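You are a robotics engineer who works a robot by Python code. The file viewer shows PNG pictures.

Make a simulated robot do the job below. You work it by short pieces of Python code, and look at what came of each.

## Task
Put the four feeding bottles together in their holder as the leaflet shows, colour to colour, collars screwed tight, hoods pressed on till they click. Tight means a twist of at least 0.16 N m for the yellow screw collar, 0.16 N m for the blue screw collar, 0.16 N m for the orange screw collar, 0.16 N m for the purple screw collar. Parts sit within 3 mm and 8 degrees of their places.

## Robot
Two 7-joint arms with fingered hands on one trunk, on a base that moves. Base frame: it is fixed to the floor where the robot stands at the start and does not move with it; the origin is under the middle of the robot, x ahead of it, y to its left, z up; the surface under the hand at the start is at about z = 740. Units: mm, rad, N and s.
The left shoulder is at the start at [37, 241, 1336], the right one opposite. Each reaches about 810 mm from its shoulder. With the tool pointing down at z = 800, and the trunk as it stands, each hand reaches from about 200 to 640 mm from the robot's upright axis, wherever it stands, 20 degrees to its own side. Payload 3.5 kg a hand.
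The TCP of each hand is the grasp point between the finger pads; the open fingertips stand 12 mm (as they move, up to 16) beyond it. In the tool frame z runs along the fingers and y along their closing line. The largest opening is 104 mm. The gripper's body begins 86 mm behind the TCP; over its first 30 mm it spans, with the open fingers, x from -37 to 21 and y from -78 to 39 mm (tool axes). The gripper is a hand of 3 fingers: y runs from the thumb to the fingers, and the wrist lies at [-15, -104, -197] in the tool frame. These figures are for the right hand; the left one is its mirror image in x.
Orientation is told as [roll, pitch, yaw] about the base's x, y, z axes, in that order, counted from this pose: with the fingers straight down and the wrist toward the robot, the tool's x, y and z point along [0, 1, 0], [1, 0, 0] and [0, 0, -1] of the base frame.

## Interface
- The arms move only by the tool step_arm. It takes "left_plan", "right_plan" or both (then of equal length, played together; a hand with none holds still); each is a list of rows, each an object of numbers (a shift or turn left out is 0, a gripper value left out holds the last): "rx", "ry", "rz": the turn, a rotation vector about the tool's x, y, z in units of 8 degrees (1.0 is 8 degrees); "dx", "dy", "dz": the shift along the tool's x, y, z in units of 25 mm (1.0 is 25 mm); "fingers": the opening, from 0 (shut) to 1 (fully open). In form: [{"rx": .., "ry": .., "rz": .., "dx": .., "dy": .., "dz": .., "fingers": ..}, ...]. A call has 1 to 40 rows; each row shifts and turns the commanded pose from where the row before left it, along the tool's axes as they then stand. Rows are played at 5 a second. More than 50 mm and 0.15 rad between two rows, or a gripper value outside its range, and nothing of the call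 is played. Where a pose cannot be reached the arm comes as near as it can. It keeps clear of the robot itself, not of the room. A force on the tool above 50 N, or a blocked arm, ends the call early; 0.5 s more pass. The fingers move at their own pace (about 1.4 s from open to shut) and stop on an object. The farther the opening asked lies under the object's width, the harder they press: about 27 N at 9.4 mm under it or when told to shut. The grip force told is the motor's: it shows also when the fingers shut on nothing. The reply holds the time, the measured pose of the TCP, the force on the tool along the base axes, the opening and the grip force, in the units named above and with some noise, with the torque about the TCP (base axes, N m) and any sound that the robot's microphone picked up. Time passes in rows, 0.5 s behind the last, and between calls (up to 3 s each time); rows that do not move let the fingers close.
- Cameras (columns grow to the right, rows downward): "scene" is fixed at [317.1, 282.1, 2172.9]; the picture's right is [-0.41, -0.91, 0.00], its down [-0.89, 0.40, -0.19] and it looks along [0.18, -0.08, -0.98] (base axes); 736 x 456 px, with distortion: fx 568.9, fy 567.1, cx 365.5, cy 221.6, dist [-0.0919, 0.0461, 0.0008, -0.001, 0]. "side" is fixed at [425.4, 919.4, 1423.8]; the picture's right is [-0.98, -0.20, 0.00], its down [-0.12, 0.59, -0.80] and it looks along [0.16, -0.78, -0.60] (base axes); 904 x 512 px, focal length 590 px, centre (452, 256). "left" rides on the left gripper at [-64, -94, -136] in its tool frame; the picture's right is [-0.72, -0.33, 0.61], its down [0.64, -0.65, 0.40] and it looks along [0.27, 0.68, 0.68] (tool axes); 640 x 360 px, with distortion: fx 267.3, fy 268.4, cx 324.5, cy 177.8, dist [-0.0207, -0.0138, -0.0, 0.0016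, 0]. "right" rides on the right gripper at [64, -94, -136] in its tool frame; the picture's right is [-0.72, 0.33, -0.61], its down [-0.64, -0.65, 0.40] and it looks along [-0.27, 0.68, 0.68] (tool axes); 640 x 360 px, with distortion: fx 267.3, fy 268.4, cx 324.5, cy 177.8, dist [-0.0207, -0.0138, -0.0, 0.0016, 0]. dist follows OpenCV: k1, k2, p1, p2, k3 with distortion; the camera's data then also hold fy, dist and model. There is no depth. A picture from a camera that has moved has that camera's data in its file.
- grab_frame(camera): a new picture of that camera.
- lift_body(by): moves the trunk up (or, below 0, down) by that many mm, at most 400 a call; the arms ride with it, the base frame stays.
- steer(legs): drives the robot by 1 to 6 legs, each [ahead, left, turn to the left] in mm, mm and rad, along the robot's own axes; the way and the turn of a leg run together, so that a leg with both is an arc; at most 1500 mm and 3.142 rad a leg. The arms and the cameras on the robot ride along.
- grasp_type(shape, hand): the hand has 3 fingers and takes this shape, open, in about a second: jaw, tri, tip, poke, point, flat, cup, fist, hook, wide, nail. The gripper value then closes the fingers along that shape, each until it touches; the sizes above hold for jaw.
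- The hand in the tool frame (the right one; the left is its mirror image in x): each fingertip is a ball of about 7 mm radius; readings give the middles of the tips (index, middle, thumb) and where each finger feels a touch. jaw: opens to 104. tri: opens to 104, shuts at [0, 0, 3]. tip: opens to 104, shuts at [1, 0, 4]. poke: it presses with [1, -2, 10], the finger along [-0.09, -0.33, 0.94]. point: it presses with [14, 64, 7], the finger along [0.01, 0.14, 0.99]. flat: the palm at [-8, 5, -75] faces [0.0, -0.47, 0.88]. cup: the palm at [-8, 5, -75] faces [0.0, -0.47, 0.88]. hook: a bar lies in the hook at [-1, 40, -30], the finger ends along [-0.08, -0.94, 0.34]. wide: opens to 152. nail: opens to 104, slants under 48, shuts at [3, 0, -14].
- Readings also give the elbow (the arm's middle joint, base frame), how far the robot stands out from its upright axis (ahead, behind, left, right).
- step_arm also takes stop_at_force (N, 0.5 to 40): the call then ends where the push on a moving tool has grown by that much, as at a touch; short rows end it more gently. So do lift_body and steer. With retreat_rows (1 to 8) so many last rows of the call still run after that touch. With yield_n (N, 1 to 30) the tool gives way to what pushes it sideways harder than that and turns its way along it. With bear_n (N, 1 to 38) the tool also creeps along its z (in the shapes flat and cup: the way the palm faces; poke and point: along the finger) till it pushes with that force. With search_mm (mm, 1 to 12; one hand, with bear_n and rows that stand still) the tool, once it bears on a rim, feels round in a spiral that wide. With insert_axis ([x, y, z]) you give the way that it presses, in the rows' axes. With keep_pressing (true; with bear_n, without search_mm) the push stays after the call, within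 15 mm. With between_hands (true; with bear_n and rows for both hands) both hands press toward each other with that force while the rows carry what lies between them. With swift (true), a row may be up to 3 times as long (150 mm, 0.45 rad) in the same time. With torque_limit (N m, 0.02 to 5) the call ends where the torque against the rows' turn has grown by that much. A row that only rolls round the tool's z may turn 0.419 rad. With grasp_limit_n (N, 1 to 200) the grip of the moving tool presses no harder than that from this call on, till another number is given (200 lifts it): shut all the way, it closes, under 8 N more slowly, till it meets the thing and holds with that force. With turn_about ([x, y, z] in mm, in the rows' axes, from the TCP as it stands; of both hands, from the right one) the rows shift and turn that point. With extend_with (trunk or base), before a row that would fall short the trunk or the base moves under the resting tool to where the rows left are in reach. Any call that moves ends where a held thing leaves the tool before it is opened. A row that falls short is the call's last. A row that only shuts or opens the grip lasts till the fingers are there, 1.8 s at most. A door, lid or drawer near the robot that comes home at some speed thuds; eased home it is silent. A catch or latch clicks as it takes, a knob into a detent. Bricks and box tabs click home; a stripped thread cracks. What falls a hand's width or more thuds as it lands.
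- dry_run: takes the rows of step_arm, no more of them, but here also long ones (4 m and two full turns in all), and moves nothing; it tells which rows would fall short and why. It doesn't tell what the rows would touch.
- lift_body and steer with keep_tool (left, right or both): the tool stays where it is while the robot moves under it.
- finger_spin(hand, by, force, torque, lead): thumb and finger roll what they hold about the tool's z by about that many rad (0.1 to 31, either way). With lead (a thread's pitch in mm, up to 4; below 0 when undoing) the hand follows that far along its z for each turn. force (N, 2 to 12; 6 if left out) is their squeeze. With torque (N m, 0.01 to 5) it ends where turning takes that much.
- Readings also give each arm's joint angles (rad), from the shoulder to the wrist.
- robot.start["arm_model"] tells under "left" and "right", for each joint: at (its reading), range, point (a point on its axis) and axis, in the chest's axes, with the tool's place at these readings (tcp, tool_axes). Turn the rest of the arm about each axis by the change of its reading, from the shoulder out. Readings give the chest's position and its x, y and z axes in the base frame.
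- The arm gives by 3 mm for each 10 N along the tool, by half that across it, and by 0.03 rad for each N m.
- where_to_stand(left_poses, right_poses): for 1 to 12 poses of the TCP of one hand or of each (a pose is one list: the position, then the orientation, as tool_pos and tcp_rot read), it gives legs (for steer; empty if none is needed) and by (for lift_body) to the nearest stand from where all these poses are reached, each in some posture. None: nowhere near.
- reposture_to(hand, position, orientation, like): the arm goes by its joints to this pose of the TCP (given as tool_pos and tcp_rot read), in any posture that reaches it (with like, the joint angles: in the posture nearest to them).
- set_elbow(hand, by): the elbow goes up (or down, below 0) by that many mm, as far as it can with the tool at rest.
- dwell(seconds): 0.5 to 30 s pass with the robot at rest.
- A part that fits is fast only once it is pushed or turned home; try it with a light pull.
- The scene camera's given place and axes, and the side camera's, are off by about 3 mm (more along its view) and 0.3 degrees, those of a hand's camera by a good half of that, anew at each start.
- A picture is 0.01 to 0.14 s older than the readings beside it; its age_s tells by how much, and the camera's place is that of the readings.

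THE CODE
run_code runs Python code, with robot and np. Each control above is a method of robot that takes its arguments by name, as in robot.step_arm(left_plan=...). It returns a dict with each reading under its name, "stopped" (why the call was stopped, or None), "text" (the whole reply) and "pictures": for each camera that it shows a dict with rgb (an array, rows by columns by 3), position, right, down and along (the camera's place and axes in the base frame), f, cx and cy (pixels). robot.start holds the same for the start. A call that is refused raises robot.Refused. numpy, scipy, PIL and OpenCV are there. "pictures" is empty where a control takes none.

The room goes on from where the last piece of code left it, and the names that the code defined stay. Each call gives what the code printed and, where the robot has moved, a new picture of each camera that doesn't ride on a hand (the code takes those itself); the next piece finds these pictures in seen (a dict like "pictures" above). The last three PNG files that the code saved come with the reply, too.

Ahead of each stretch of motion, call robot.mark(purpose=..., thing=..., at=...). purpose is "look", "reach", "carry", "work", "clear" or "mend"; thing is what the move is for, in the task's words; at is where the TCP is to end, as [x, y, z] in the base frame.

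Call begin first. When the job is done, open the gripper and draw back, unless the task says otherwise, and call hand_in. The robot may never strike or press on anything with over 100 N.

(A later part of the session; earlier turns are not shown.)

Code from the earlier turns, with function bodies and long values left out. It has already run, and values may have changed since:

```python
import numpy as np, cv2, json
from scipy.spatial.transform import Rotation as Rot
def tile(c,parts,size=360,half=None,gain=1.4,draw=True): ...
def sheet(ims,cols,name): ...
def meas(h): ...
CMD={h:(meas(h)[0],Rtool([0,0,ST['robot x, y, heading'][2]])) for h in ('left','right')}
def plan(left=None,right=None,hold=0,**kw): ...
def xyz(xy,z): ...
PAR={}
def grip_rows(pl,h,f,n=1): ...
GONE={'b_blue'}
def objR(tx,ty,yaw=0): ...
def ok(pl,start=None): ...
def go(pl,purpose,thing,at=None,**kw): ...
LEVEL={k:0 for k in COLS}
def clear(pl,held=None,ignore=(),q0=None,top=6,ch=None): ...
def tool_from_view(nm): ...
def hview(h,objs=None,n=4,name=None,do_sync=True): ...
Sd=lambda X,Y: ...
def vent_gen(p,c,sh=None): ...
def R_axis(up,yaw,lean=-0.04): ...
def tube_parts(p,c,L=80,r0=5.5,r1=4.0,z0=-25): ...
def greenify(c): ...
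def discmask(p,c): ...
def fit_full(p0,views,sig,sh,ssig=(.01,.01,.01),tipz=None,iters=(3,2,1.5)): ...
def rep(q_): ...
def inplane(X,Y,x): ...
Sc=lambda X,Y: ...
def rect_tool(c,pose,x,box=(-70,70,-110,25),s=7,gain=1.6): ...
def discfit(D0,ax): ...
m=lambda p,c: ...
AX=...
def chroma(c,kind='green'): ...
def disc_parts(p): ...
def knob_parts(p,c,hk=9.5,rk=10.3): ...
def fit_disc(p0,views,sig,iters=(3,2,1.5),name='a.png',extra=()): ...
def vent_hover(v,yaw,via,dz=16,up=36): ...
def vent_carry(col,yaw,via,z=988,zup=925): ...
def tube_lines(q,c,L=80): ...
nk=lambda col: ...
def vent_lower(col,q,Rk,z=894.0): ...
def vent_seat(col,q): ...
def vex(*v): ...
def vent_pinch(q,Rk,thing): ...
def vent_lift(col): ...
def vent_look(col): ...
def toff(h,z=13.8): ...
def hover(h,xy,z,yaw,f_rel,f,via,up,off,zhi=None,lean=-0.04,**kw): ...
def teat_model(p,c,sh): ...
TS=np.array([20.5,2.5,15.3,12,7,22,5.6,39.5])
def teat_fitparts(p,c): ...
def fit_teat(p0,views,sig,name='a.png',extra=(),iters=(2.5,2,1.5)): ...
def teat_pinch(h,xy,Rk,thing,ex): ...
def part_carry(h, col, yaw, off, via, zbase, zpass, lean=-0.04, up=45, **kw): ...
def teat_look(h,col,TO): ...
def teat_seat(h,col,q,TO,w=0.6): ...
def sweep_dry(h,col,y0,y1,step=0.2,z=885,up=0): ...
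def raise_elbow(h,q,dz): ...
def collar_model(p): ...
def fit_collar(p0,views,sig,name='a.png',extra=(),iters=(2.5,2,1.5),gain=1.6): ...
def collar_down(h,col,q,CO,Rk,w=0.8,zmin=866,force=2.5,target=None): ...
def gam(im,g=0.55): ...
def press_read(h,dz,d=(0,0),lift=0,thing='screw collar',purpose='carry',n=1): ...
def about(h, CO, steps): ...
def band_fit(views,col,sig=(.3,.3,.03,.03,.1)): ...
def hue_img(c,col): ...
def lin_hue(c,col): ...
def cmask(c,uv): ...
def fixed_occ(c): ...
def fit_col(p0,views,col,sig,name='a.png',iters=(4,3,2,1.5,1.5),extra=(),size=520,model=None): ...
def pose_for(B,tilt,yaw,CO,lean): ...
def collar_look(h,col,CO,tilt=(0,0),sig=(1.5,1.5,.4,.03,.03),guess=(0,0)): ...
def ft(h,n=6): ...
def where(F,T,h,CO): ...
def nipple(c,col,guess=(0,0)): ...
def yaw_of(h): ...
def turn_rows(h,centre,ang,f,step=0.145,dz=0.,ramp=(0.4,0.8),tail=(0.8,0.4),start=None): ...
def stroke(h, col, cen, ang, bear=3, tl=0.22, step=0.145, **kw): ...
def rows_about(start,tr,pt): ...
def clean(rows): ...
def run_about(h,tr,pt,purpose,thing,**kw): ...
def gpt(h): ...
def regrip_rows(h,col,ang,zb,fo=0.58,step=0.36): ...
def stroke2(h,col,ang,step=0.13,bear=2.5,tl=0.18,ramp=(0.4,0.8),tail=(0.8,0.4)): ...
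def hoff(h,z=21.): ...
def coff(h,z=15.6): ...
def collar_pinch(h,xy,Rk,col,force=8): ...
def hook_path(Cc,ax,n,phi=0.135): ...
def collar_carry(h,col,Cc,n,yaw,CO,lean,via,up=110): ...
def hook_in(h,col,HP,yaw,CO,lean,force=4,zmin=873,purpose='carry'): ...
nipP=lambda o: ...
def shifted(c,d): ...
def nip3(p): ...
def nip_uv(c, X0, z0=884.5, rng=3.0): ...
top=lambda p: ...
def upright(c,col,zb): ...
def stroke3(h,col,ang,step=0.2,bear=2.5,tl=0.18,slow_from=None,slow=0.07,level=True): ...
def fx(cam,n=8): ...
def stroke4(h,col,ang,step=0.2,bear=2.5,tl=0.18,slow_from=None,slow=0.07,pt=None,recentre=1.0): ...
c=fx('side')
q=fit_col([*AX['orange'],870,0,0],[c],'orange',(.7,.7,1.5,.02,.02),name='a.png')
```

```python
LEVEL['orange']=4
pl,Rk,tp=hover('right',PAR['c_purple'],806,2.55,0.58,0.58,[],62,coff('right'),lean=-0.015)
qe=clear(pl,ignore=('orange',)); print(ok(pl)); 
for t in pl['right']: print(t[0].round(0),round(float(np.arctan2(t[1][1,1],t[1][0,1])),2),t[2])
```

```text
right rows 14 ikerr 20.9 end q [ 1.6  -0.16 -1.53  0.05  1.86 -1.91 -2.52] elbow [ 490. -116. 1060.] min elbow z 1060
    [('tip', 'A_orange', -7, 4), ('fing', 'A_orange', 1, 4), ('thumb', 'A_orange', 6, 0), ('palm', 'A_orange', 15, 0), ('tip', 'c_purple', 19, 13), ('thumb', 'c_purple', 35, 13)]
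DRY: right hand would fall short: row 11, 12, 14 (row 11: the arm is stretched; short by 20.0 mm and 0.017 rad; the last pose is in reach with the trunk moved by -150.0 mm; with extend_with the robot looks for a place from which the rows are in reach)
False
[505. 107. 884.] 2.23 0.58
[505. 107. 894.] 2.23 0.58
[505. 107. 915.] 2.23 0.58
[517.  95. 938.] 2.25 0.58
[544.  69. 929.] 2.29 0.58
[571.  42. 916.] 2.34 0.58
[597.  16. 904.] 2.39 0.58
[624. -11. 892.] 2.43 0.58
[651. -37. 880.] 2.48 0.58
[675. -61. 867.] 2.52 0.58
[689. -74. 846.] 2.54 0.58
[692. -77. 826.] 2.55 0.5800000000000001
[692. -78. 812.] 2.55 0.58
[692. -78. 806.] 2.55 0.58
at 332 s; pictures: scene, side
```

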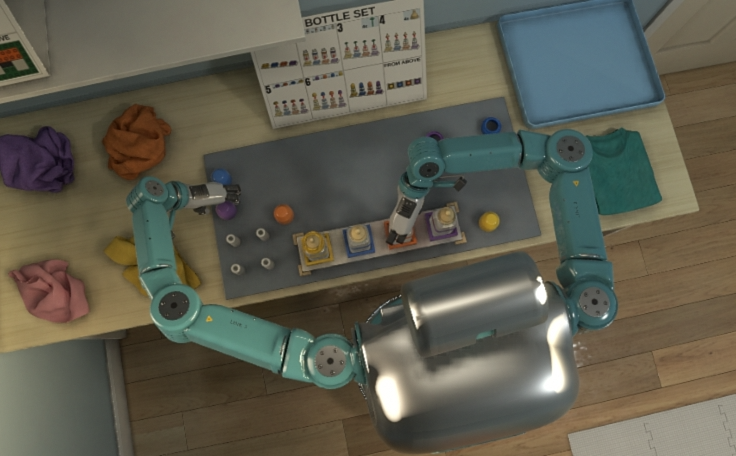

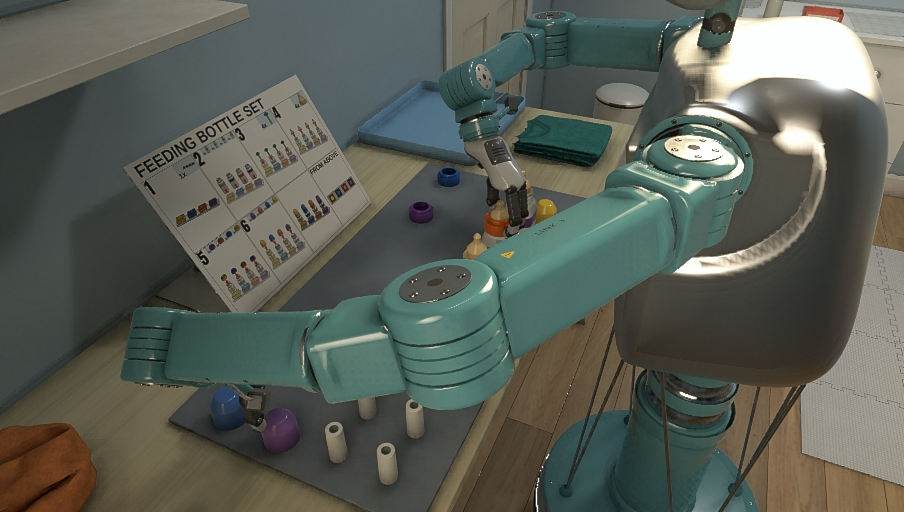

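```python
for yw in [2.0,1.8,1.6,1.4]:
    Rk=R_axis([0,0,1],yw,-0.015); tp=xyz(PAR['c_purple'],749.3)-Rk@coff('right')
    pl,Rk,tp=hover('right',PAR['c_purple'],806,yw,0.58,0.58,[(560,52,950)],68,coff('right'),lean=-0.015)
    pl2={'right':pl['right']+[(tp+[0,0,14],Rk,0.58),(tp,Rk,0.58)]}
    print(yw); qe=clear(pl2); print(ok(pl2))
```

```text
2.0
right rows 16 ikerr 0.2 end q [ 1.5   0.06 -1.51  0.34  2.05 -1.59 -2.  ] elbow [ 479. -159. 1032.] min elbow z 1032
    [('tip', 'c_purple', 3, 14), ('tip', 'A_orange', 3, 0), ('thumb', 'c_purple', 6, 15), ('thumb', 'A_orange', 6, 0), ('fing', 'A_orange', 11, 0), ('fing', 'c_purple', 11, 15)]
True
1.8
right rows 16 ikerr 0.3 end q [ 1.48  0.25 -1.5   0.71  2.05 -1.39 -1.69] elbow [ 461. -215. 1027.] min elbow z 1027
    [('tip', 'c_purple', 3, 14), ('tip', 'A_orange', 3, 0), ('thumb', 'c_purple', 6, 15), ('thumb', 'A_orange', 6, 0), ('fing', 'A_orange', 11, 0), ('fing', 'c_purple', 11, 15)]
True
1.6
right rows 16 ikerr 0.3 end q [ 1.46  0.37 -1.5   0.93  2.03 -1.21 -1.45] elbow [ 445. -248. 1025.] min elbow z 1025
    [('tip', 'c_purple', 3, 14), ('tip', 'A_orange', 3, 0), ('thumb', 'c_purple', 6, 15), ('thumb', 'A_orange', 6, 0), ('fing', 'A_orange', 11, 0), ('fing', 'c_purple', 11, 15)]
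True
1.4
right rows 17 ikerr 0.3 end q [ 1.46  0.46 -1.52  1.1   1.98 -1.04 -1.2 ] elbow [ 430. -271. 1026.] min elbow z 1026
    [('tip', 'c_purple', 3, 15), ('tip', 'A_orange', 3, 0), ('thumb', 'c_purple', 6, 16), ('thumb', 'A_orange', 6, 0), ('fing', 'A_orange', 11, 0), ('fing', 'c_purple', 11, 16)]
True
at 332 s; pictures: scene, side
```

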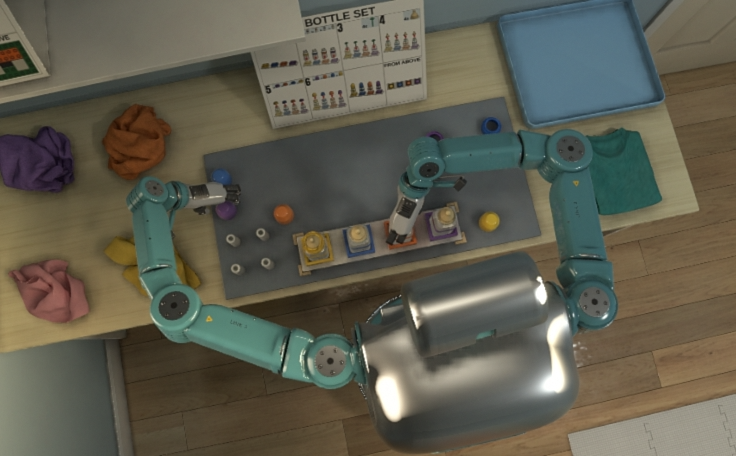

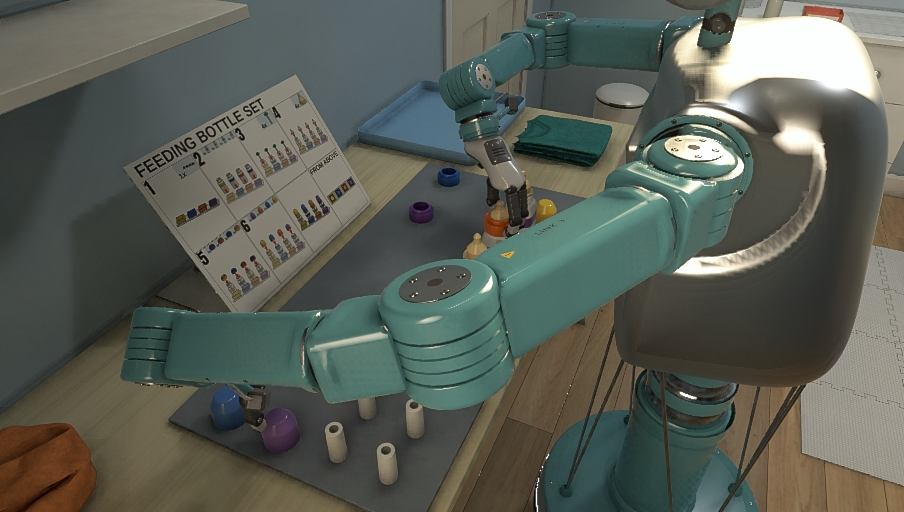

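```python
pl,Rk,tp=hover('right',PAR['c_purple'],806,1.8,0.58,0.58,[(560,52,950)],68,coff('right'),lean=-0.015)
r=go(pl,'reach','purple screw collar',at=tp)
c,nm=hview('right',n=6,objs=vex('c_purple'),do_sync=False)
q=fit_col([*PAR['c_purple'],749.3,0,0],[c],'purple',(2.5,2.5,.2,.003,.003)); pv,Rv=tool_from_view(nm)
print(q.round(2),'view-cmd',(pv-CMD['right'][0]).round(2),'rel (view)',(q[:3]-pv).round(2),'rel planned',(xyz(PAR['c_purple'],749.3)-CMD['right'][0]).round(2))
```

```text
t=336.2 stopped=None
 right: pos [691.7, -76.4, 804.6] rot [0.0, -0.015, 1.792] F [-0.7, -0.1, 0.0] T [0.0, 0.01, -0.01] gap 59.9 grip 0.1 tips [[5.7, 37.3, 4.3], [-11.1, 38.3, 4.0], [0.2, -37.9, 3.5]] q [1.543, 0.319, -1.492, 0.848, 2.066, -1.4, -1.59] elbow [459.7, -233.3, 1046.0]
  > right joints allow a turn about the tool's z of: [4.014, -0.349]
  right meas-cmd [ 0.5 -0.9 -1.4] [ 0.    -0.    -0.008]
right107 394 mad 0.24 [-1.42  0.4  -1.42] [-0.  -1.6 -0.2]
[695.25 -76.62 749.51  -0.    -0.01] view-cmd [-0.85 -2.38 -0.02] rel (view) [  4.76   1.55 -56.06] rel planned [  2.8    0.37 -56.28]
at 336 s; pictures: scene, side, a.png
```

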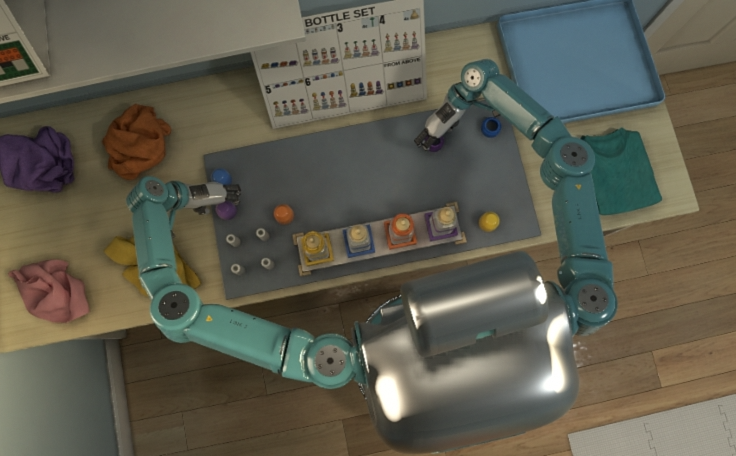

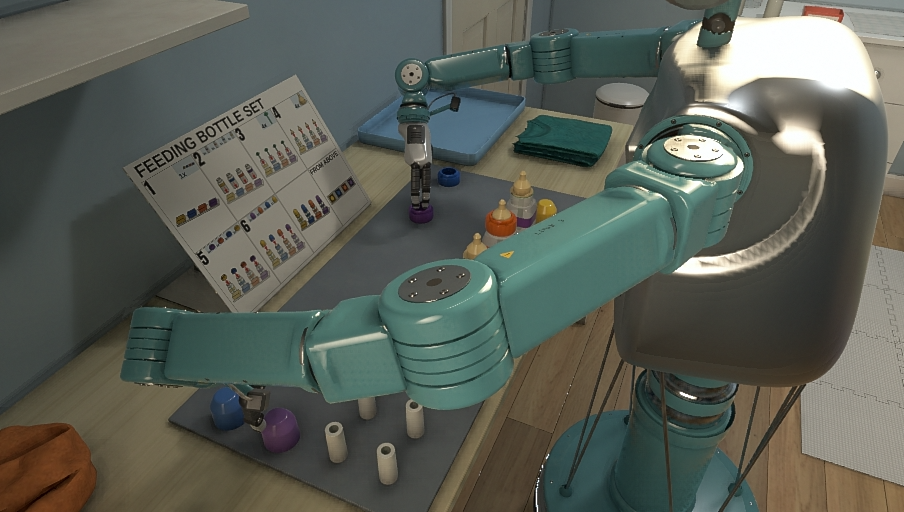

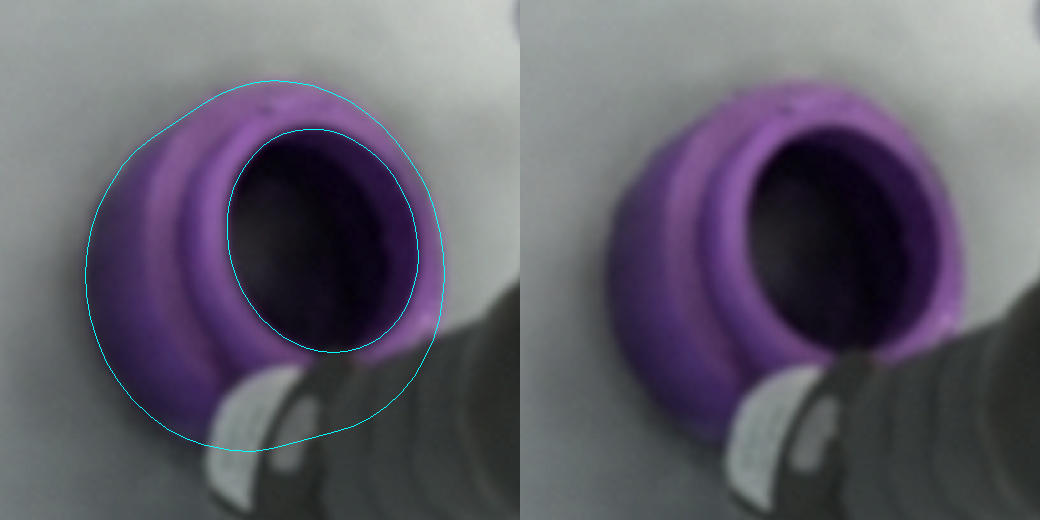

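```python
def collar_pinch2(h,xy,Rk,col,force=8):
    tp=xyz(xy,749.3)-Rk@coff(h)
    pl=plan(**{h:[(tp+[0,0,14],Rk,0.58),(tp,Rk,0.58)]},acc=8,vend=3,blend=6)
    grip_rows(pl,h,0.0,2)
    r=go(pl,'reach','%s screw collar'%col,grasp_limit_n=force)
    c,nm=hview(h,n=6,objs=vex('c_'+col),do_sync=False)
    pv,Rv=tool_from_view(nm); e=pv+Rv@coff(h)
    q=fit_col([*e[:2],749.3,0,0],[c],col,(1.5,1.5,.2,.003,.003)); print(q.round(3),'view-cmd',(pv-CMD[h][0]).round(2),'in tool',(Rv.T@(q[:3]-pv)).round(2),(Rv.T@objR(q[3],q[4])[:,2]).round(3)); return q
q=collar_pinch2('right',np.array([695.4,-74.7]),Rk,'purple')
```

```text
t=338.8 stopped=None
 right: pos [692.1, -75.6, 765.1] rot [-0.001, -0.013, 1.794] F [0.1, 0.2, -0.7] T [0.01, -0.02, -0.03] gap 43.7 grip 8.0 tips [[5.7, 27.7, 4.5], [-12.6, 29.7, 3.7], [-0.4, -31.4, 2.7]] q [1.475, 0.262, -1.482, 0.726, 2.039, -1.382, -1.679] elbow [458.6, -218.4, 1027.3]
  > left_mean force: [0.01, 0.13, 0.09]
  > right_mean force: [0.18, -0.33, -0.21]
  > right_touch: [[4.7, 22.9, 4.4], [-9.9, 24.5, 4.3], [-2.3, -26.1, 3.3]]
  > right joints allow a turn about the tool's z of: [1.047, -0.175]
  right meas-cmd [-0.3 -0.8  0.2] [-0.0017 -0.0014 -0.006 ]
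right108 276 mad 0.24 [-1.18  0.13 -0.47] [-0.8 -1.8 -0.3]
[695.769 -75.8   749.154  -0.005  -0.003] view-cmd [-1.07 -2.17  0.39] in tool [-4.71  0.19 16.21] [ 0.006  0.01  -1.   ]
at 339 s; pictures: scene, side, a.png
```

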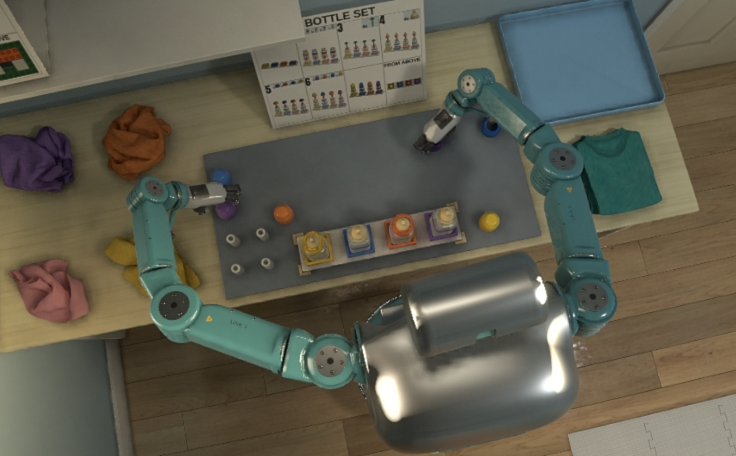

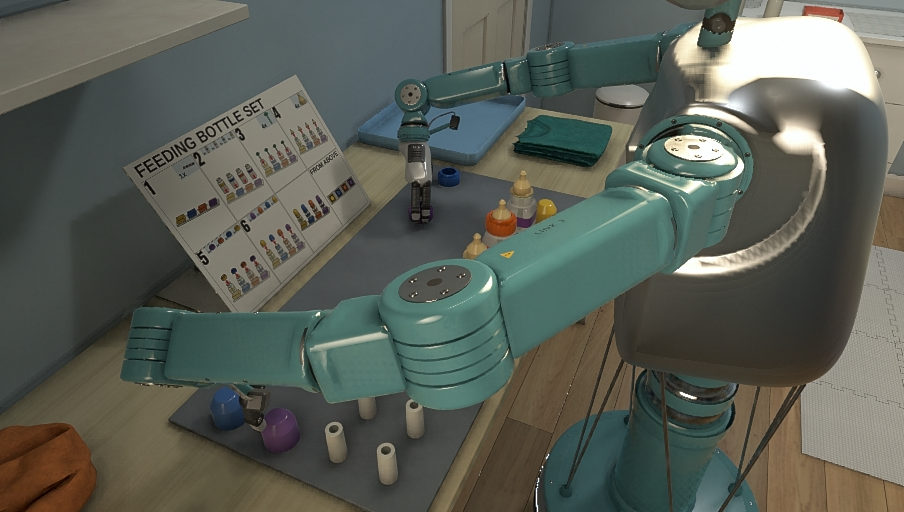

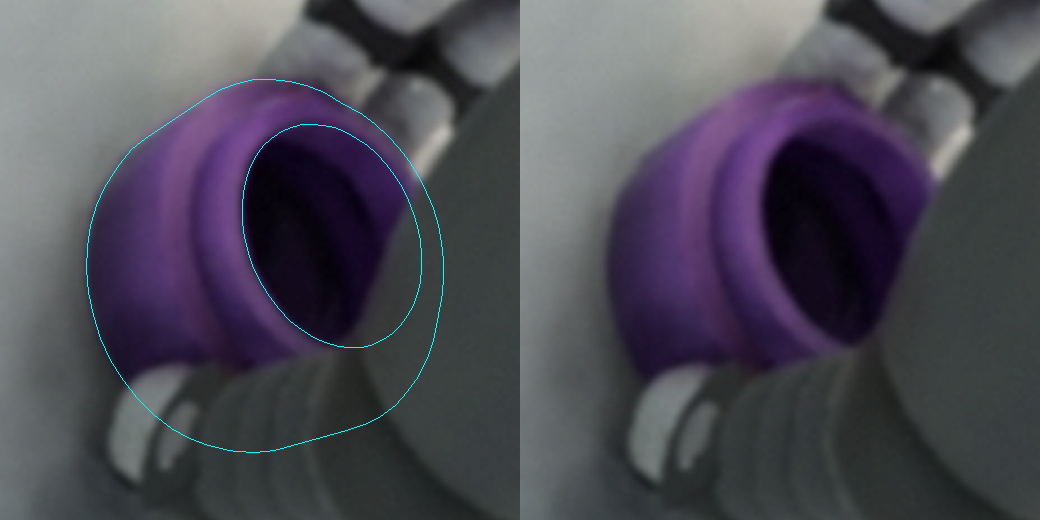

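```python
GONE.add('c_purple')
c=fx('side'); s=fx('scene')
ims=[]
for col in ['purple','orange','blue']:
    for v in (c,s):
        P=teat_model([*AX[col],884.5,0,0],v,TS)
        ims.append(tile(v,P,size=400))
sheet(ims,4,'a.png')
CO=np.array([-4.2,-0.1,16.2]); yaw=4.0; lean=-0.015; nlow=-np.array([np.cos(yaw),np.sin(yaw)]); Cc=AX['purple'].copy()
pl,HP=collar_carry('right','purple',Cc,nlow,yaw,CO,lean,[(590,-35,965,3.0)])
clear(pl,held=(26,17,44)); print(ok(pl))
for t in pl['right']: print(t[0].round(0),round(float(np.arctan2(t[1][1,1],t[1][0,1])),2),t[2])
```

```text
right rows 23 ikerr 0.3 end q [ 2.03 -0.03 -1.91  1.64  2.19 -1.92 -2.63] elbow [ 487. -134. 1178.] min elbow z 1031
    [('held', 'A_purple', -27, 21), ('tip', 'A_purple', 1, 22), ('fing', 'A_purple', 14, 21), ('thumb', 'A_purple', 16, 22), ('palm', 'A_purple', 39, 22), ('thumb', 'A_orange', 43, 22)]
True
[692. -75. 775.] 1.8 0.0
[692. -75. 794.] 1.8 0.0
[691. -74. 823.] 1.82 0.0
[683. -71. 859.] 1.91 0.0
[671. -67. 884.] 2.05 0.0
[659. -62. 901.] 2.19 0.0
[647. -57. 914.] 2.33 0.0
[636. -53. 925.] 2.46 0.0
[624. -48. 935.] 2.6 0.0
[612. -44. 944.] 2.74 0.0
[600. -39. 952.] 2.88 0.0
[587. -33. 958.] 3.01 0.0
[574. -28. 962.] -3.13 0.0
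[561. -22. 965.] -3.0 0.0
[548. -16. 967.] -2.86 0.0
[535. -11. 968.] -2.72 0.0
[521.  -5. 969.] -2.59 0.0
[508.   1. 969.] -2.45 0.0
[496.   6. 966.] -2.33 0.0
[491.   9. 945.] -2.28 0.0
[491.   9. 926.] -2.28 0.0
[491.   9. 914.] -2.28 0.0
[491.   9. 908.] -2.28 0.0
at 339 s; pictures: scene, side, a.png
```

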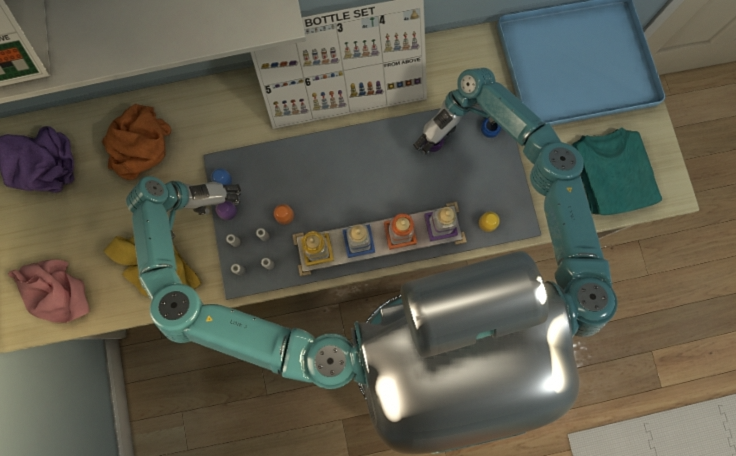

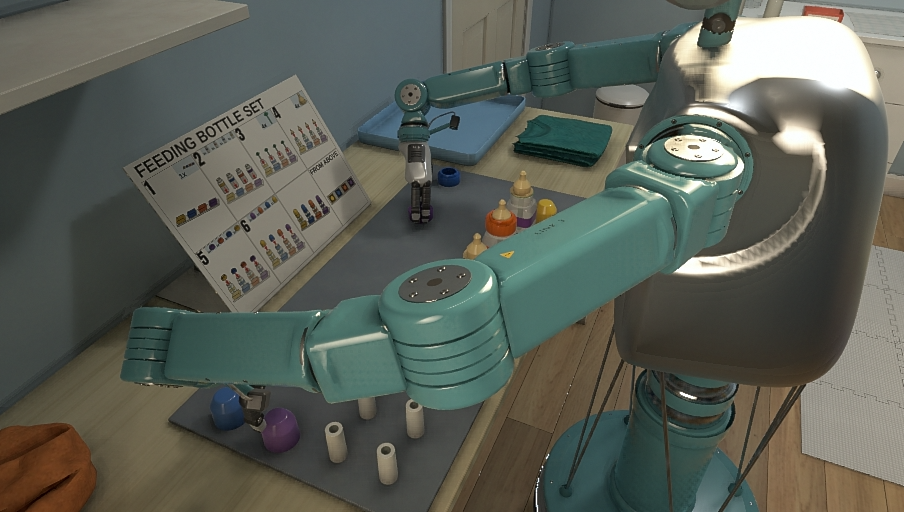

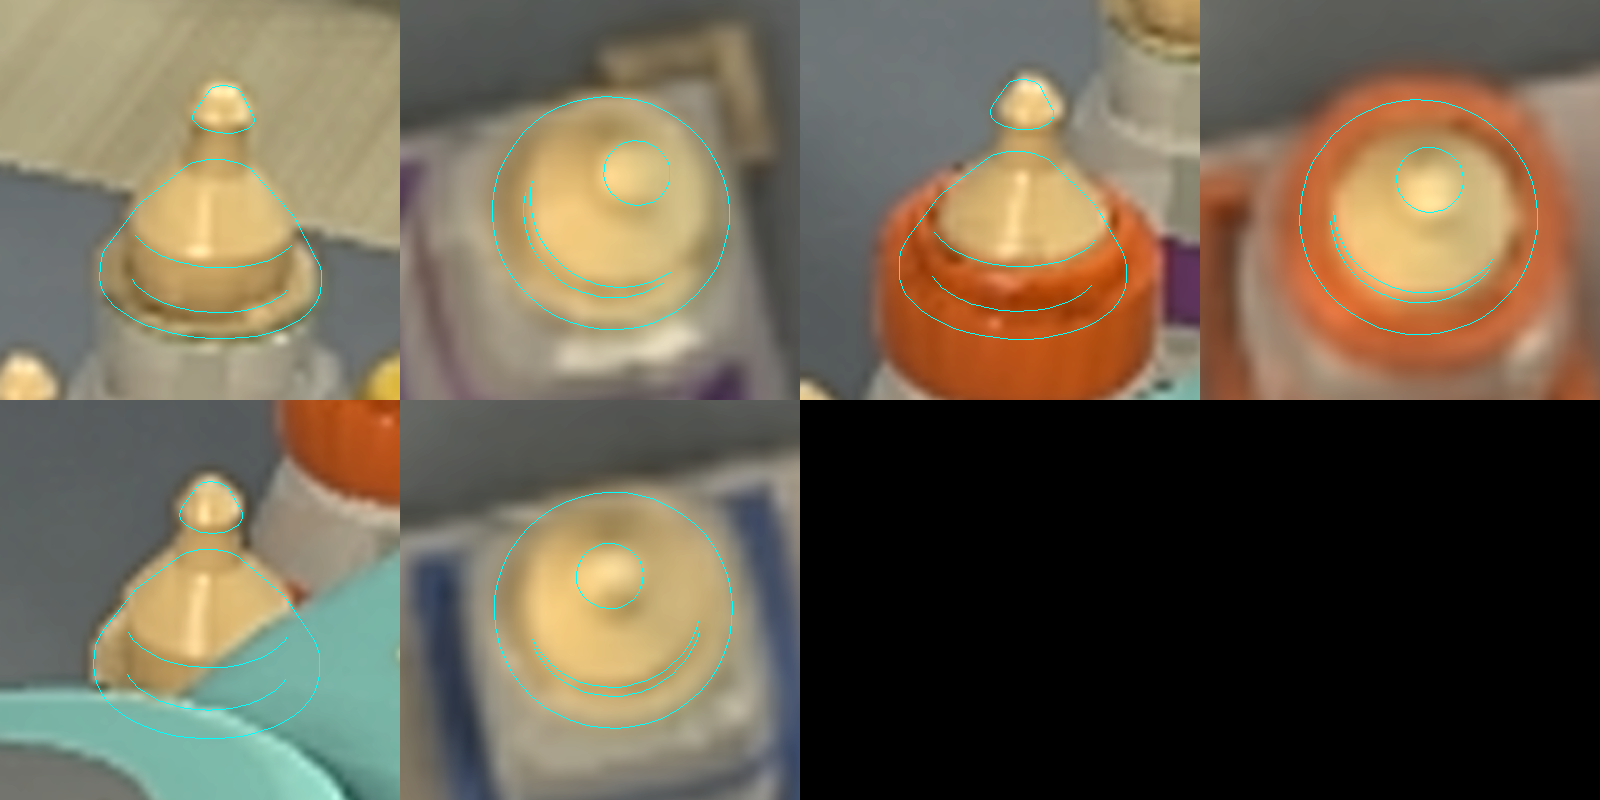

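```python
r=go(pl,'carry','purple screw collar')
def collar_check(h,col,HP,CO,yaw,lean):
    B,t=HP[0]
    c=fx('side'); s=fx('scene')
    q=fit_col([*B,*t],[c],col,(1.5,1.5,.6,.02,.02),name='a.png',extra=nip3([*AX[col],884.5])); print('side: seen-plan',(q[:3]-B).round(2),(q[3:]-t).round(3))
    p,R=meas(h); print('kin: meas-plan',(p+R@CO-B).round(2))
    cr,nm=hview(h,n=8,objs=vex(),do_sync=False); pv,Rv=tool_from_view(nm)
    q2=fit_col([*(pv+Rv@CO),*t],[cr],col,(1.5,1.5,.4,.02,.02),name='b.png',extra=nip3([*AX[col],884.5])); print('hand: seen-plan',(q2[:3]-B).round(2),(q2[3:]-t).round(3),'in tool',(Rv.T@(q2[:3]-pv)).round(2),(Rv.T@objR(q2[3],q2[4])[:,2]).round(3),'nipple',nipple(cr,col).round(2))
    return c,s,cr,q,q2
c,s,cr,q,q2=collar_check('right','purple',HP,CO,yaw,lean)
```

```text
t=343.8 stopped=None
 right: pos [491.9, 8.1, 907.1] rot [0.003, -0.153, -2.291] F [-0.7, 0.3, 0.2] T [-0.03, 0.02, -0.03] gap 41.3 grip 8.7 tips [[6.3, 26.5, 4.0], [-11.3, 28.1, 3.8], [-0.4, -31.4, 2.7]] q [2.018, -0.028, -1.895, 1.642, 2.187, -1.934, -2.613] elbow [488.6, -132.9, 1174.0]
  > right_touch: [[4.7, 23.1, 4.9], [-9.5, 23.4, 2.7], [-1.0, -25.4, 3.1]]
  > right joints allow a turn about the tool's z of: [2.793, -0.524]
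  right meas-cmd [ 0.5 -0.4 -1.3] [-0.0039 -0.0005 -0.0074]
side: seen-plan [-0.05  0.66 -0.19] [-0. -0.]
kin: meas-plan [ 0.53 -0.47 -1.26]
right109 264 mad 0.31 [-0.16  0.02 -0.63] [ 0.3 -1.4  1.8]
hand: seen-plan [-0.07  0.86 -0.98] [0.019 0.013] in tool [-5.96 -0.66 16.13] [ 0.008 -0.002 -1.   ] nipple [-1.72  0.64]
at 344 s; pictures: scene, side, a.png, b.png
```

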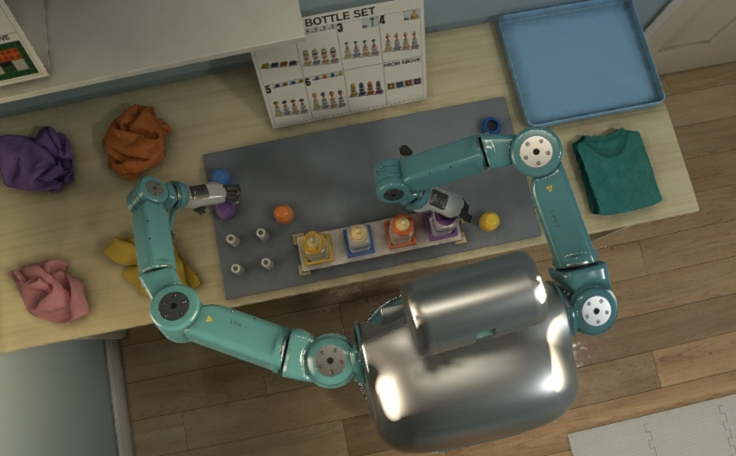

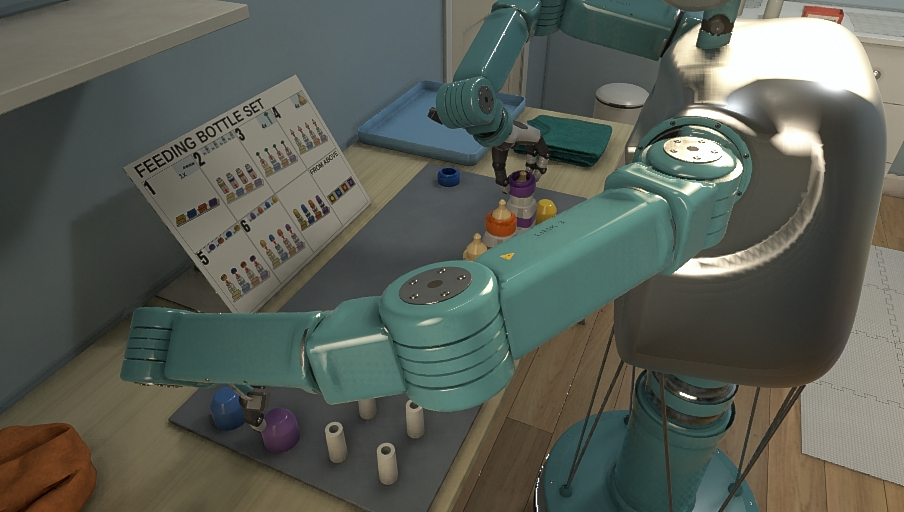

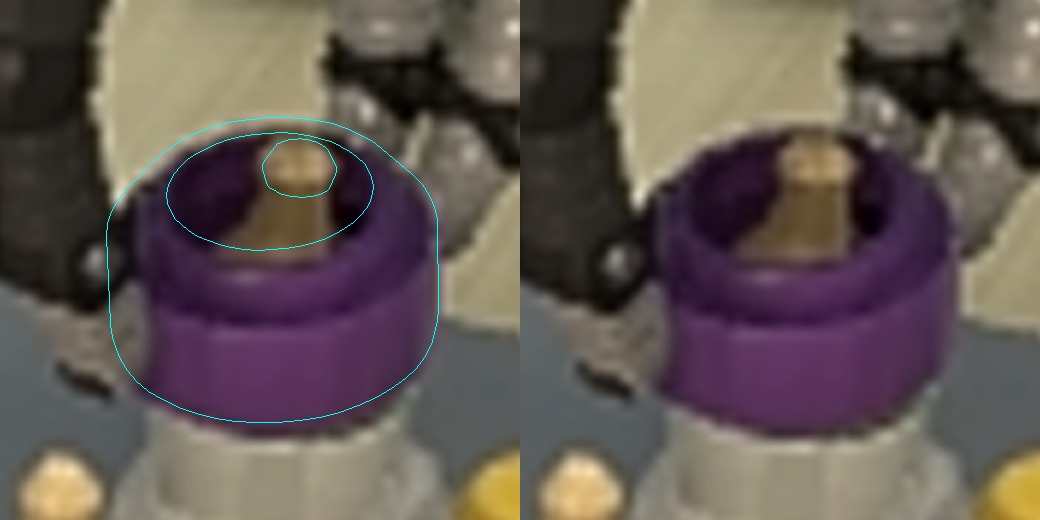

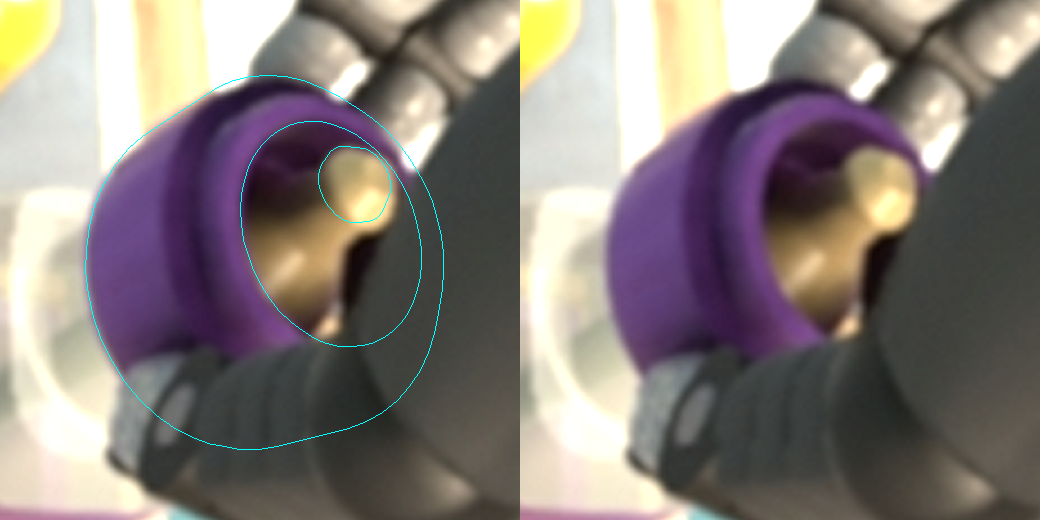

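```python
p1,R1=pose_for(*HP[0],yaw,CO,lean); CMD['right']=(p1+[0.1,0.5,-0.9],Rot.from_rotvec([-0.002,0,-0.003]).as_matrix()@R1)
r=hook_in('right','purple',HP,yaw,CO,lean)
p,R=meas('right'); print('B',(p+R@CO-xyz(AX['purple'],0)).round(1))
c=fx('side')
ims=[tile(c,upright(c,'purple',876.5),size=600),tile(c,upright(c,'purple',876.5),size=600,draw=False)]
sheet(ims,2,'a.png')
```

```text
[890.3, 888.7, 888.2, 887.6, 886.8, 885.5, 883.9, 882.6, 881.2, 879.8, 878.4, 877.3, 876.0, 874.5, 873.0]
t=347.6 stopped=stopped in row 15 (right hand): the force on the tool changed by as much as was asked; the commanded pose now lies on the row's line, as far along as the tool got
 right: pos [488.2, 3.9, 893.1] rot [-0.001, -0.011, -2.282] F [-0.2, -0.1, 1.1] T [0.02, 0.03, -0.01] gap 41.6 grip 8.5 tips [[6.3, 26.5, 4.0], [-11.3, 28.1, 3.8], [-0.4, -31.4, 2.7]] q [2.012, 0.066, -1.885, 1.791, 2.094, -1.796, -2.583] elbow [486.8, -164.8, 1175.4]
  > right_touch: [[5.0, 21.9, 3.9], [-10.5, 22.5, 4.2], [-1.2, -25.0, 3.4]]
  > right joints allow a turn about the tool's z of: [2.618, -0.698]
  > stopped in row 15 (right hand): the force on the tool changed by as much as was asked; the commanded pose now lies on the row's line, as far along as the tool got
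  right meas-cmd [-0.1 -1.1  3.9] [ 0.0037 -0.0019  0.0012]
  CMD reset
B [ -0.1  -1.  876.9]
at 348 s; pictures: scene, side, a.png
```

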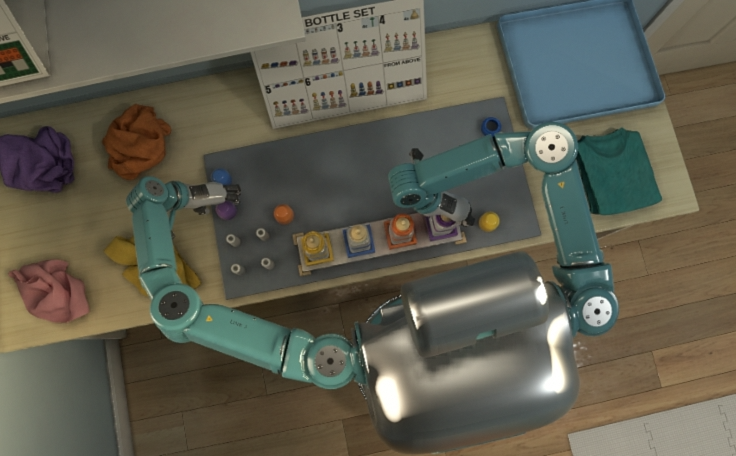

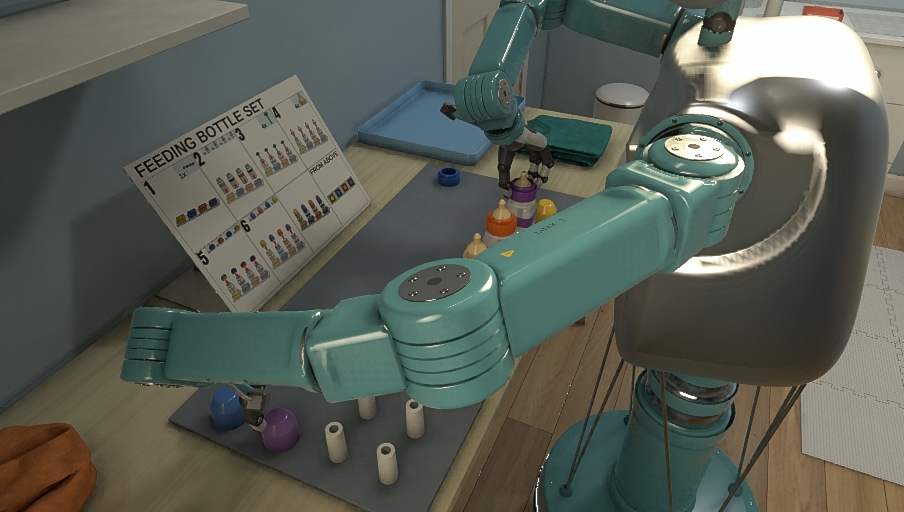

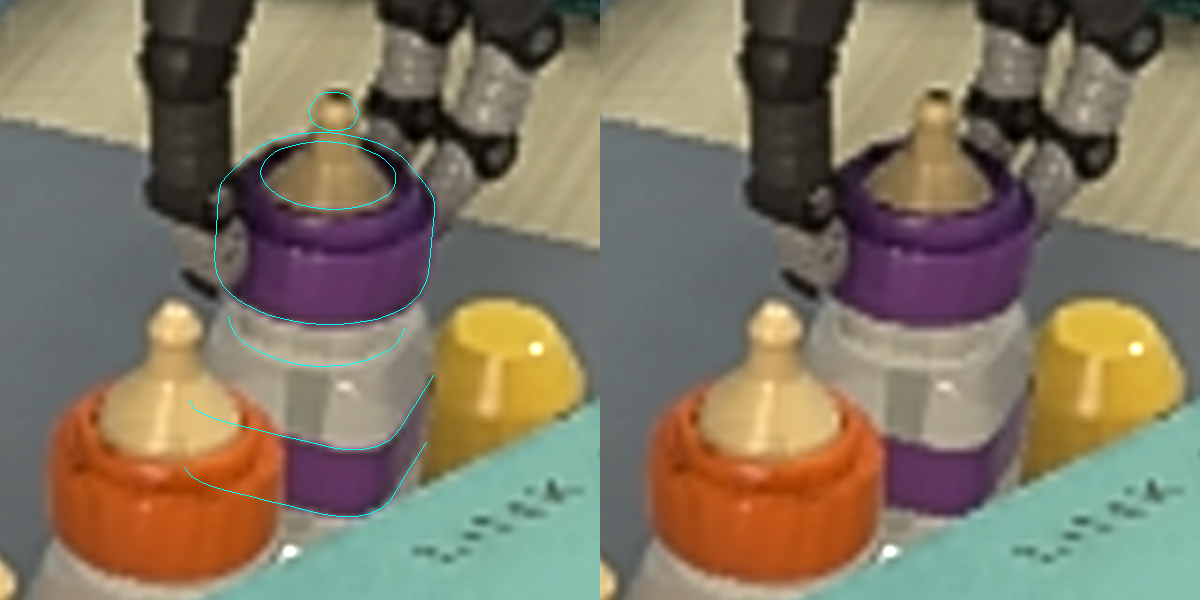

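```python
r=stroke4('right','purple',-3.2,step=0.2,tl=0.2,pt=(-4.6,-0.4,0),bear=2.5,recentre=0.5)
c=fx('side')
ims=[tile(c,upright(c,'purple',874.5),size=600),tile(c,upright(c,'purple',874.5),size=600,draw=False)]
sheet(ims,2,'a.png')
```

```text
e0 [0.07 0.42 0.  ]
t=351.6 stopped=None
 right: pos [481.5, 11.1, 890.5] rot [0.002, 0.001, 0.835] F [-0.6, -0.2, 2.6] T [0.06, -0.03, 0.03] gap 41.5 grip 7.9 tips [[6.3, 26.5, 4.0], [-11.3, 28.1, 3.8], [-0.4, -31.4, 2.7]] q [2.131, 0.73, -2.058, 2.512, 0.96, -0.766, 0.995] elbow [377.3, -333.8, 1186.9]
  > right_touch: [[5.2, 21.2, 4.0], [-9.2, 22.6, 4.0], [-1.1, -25.9, 3.5]]
  > right hand out of reach, approached as far as the arm can: row 18 (row 18: joint 4 at its end (1 is at the shoulder); short by 0.0 mm and 0.035 rad)
  > right joints allow a turn about the tool's z of: [0.0, -0.349]
  meas-cmd [-0.5  0.2 -2.6] [0.0006 0.0021 0.0338]
19 rows; turned -3.17 of -3.20, in all -3.17 B [ -0.4   0.1 875. ]
at 352 s; pictures: scene, side, a.png
```

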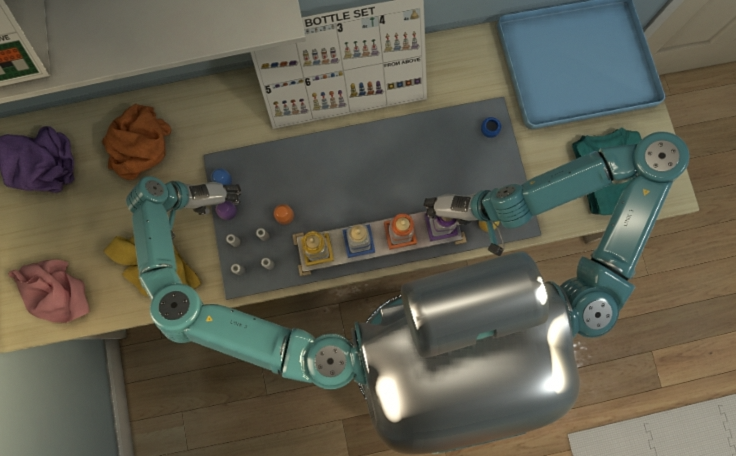

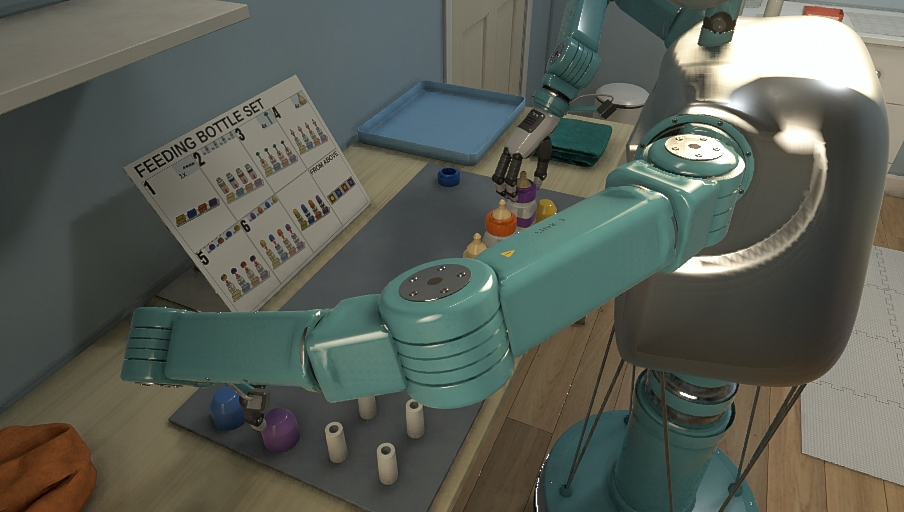

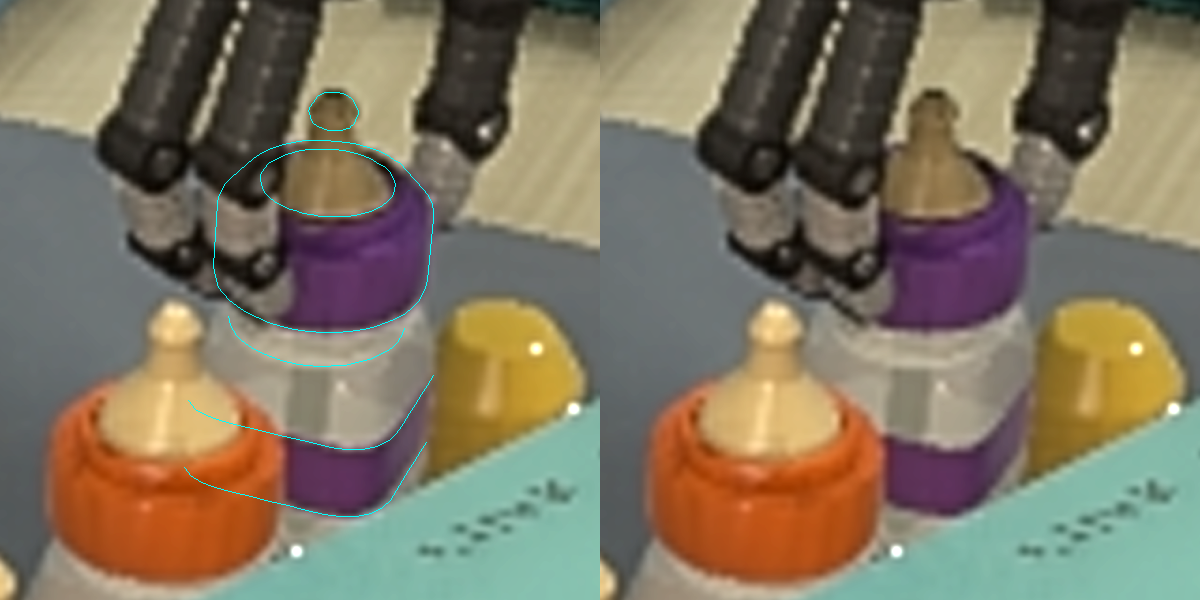

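```python
tr=regrip_rows('right','purple',+3.28,874.6); print(len(tr))
r=run_about('right',tr,gpt('right'),'work','purple screw collar',grasp_limit_n=9)
p,R=meas('right'); pt=R.T@(xyz(AX['purple'],p[2])-p); print(yaw_of('right'),pt.round(2))
pt=0.6*pt+0.4*np.array([-3.6,-0.6,0]); pt[2]=0
if not r['stopped'] and np.linalg.norm(pt[:2]-[-3.6,-0.6])<2.0:
    r=stroke4('right','purple',-3.27,step=0.2,tl=0.2,pt=pt,bear=2.0,recentre=0.6)
c=fx('side')
ims=[tile(c,upright(c,'purple',872.4),size=600),tile(c,upright(c,'purple',872.4),size=600,draw=False)]
sheet(ims,2,'a.png')
```

```text
14
t=357.1 stopped=None
 right: pos [486.7, 5.0, 890.4] rot [0.002, -0.001, -2.172] F [-0.9, 0.2, 0.0] T [-0.03, 0.0, 0.02] gap 44.4 grip 9.2 tips [[6.3, 28.0, 4.1], [-10.9, 27.9, 2.6], [-0.4, -31.4, 2.7]] q [1.95, 0.07, -1.829, 1.827, 2.0, -1.859, -2.611] elbow [485.7, -165.1, 1159.6]
  > right_touch: [[5.0, 23.0, 4.7], [-9.1, 22.3, 3.5], [0.6, -25.0, 3.3]]
  > right joints allow a turn about the tool's z of: [2.793, -0.524]
  meas-cmd [-0.2 -0.4  0.1] [-0.002  -0.0011 -0.0038]
-2.169329504771784 [-2.85 -1.24 -0.01]
e0 [ 0.25 -0.23  0.  ]
t=361.3 stopped=None
 right: pos [483.0, 10.7, 887.9] rot [-0.003, 0.001, 0.846] F [-0.3, -0.5, 3.4] T [-0.04, -0.01, 0.02] gap 43.4 grip 8.9 tips [[6.3, 28.0, 4.1], [-10.9, 27.9, 2.6], [-0.4, -31.4, 2.7]] q [1.96, 0.777, -1.897, 2.505, 0.991, -0.876, 0.878] elbow [378.4, -341.4, 1149.0]
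  > right_touch: [[6.1, 22.8, 4.3], [-9.2, 23.1, 3.3], [1.3, -25.9, 2.9]]
  > right joints allow a turn about the tool's z of: [0.0, -3.84]
  meas-cmd [-0.2  0.2 -2.4] [-0.0027 -0.0016  0.0021]
19 rows; turned -3.27 of -3.27, in all -6.43 B [ -0.3   0.2 872.4]
at 361 s; pictures: scene, side, a.png
```

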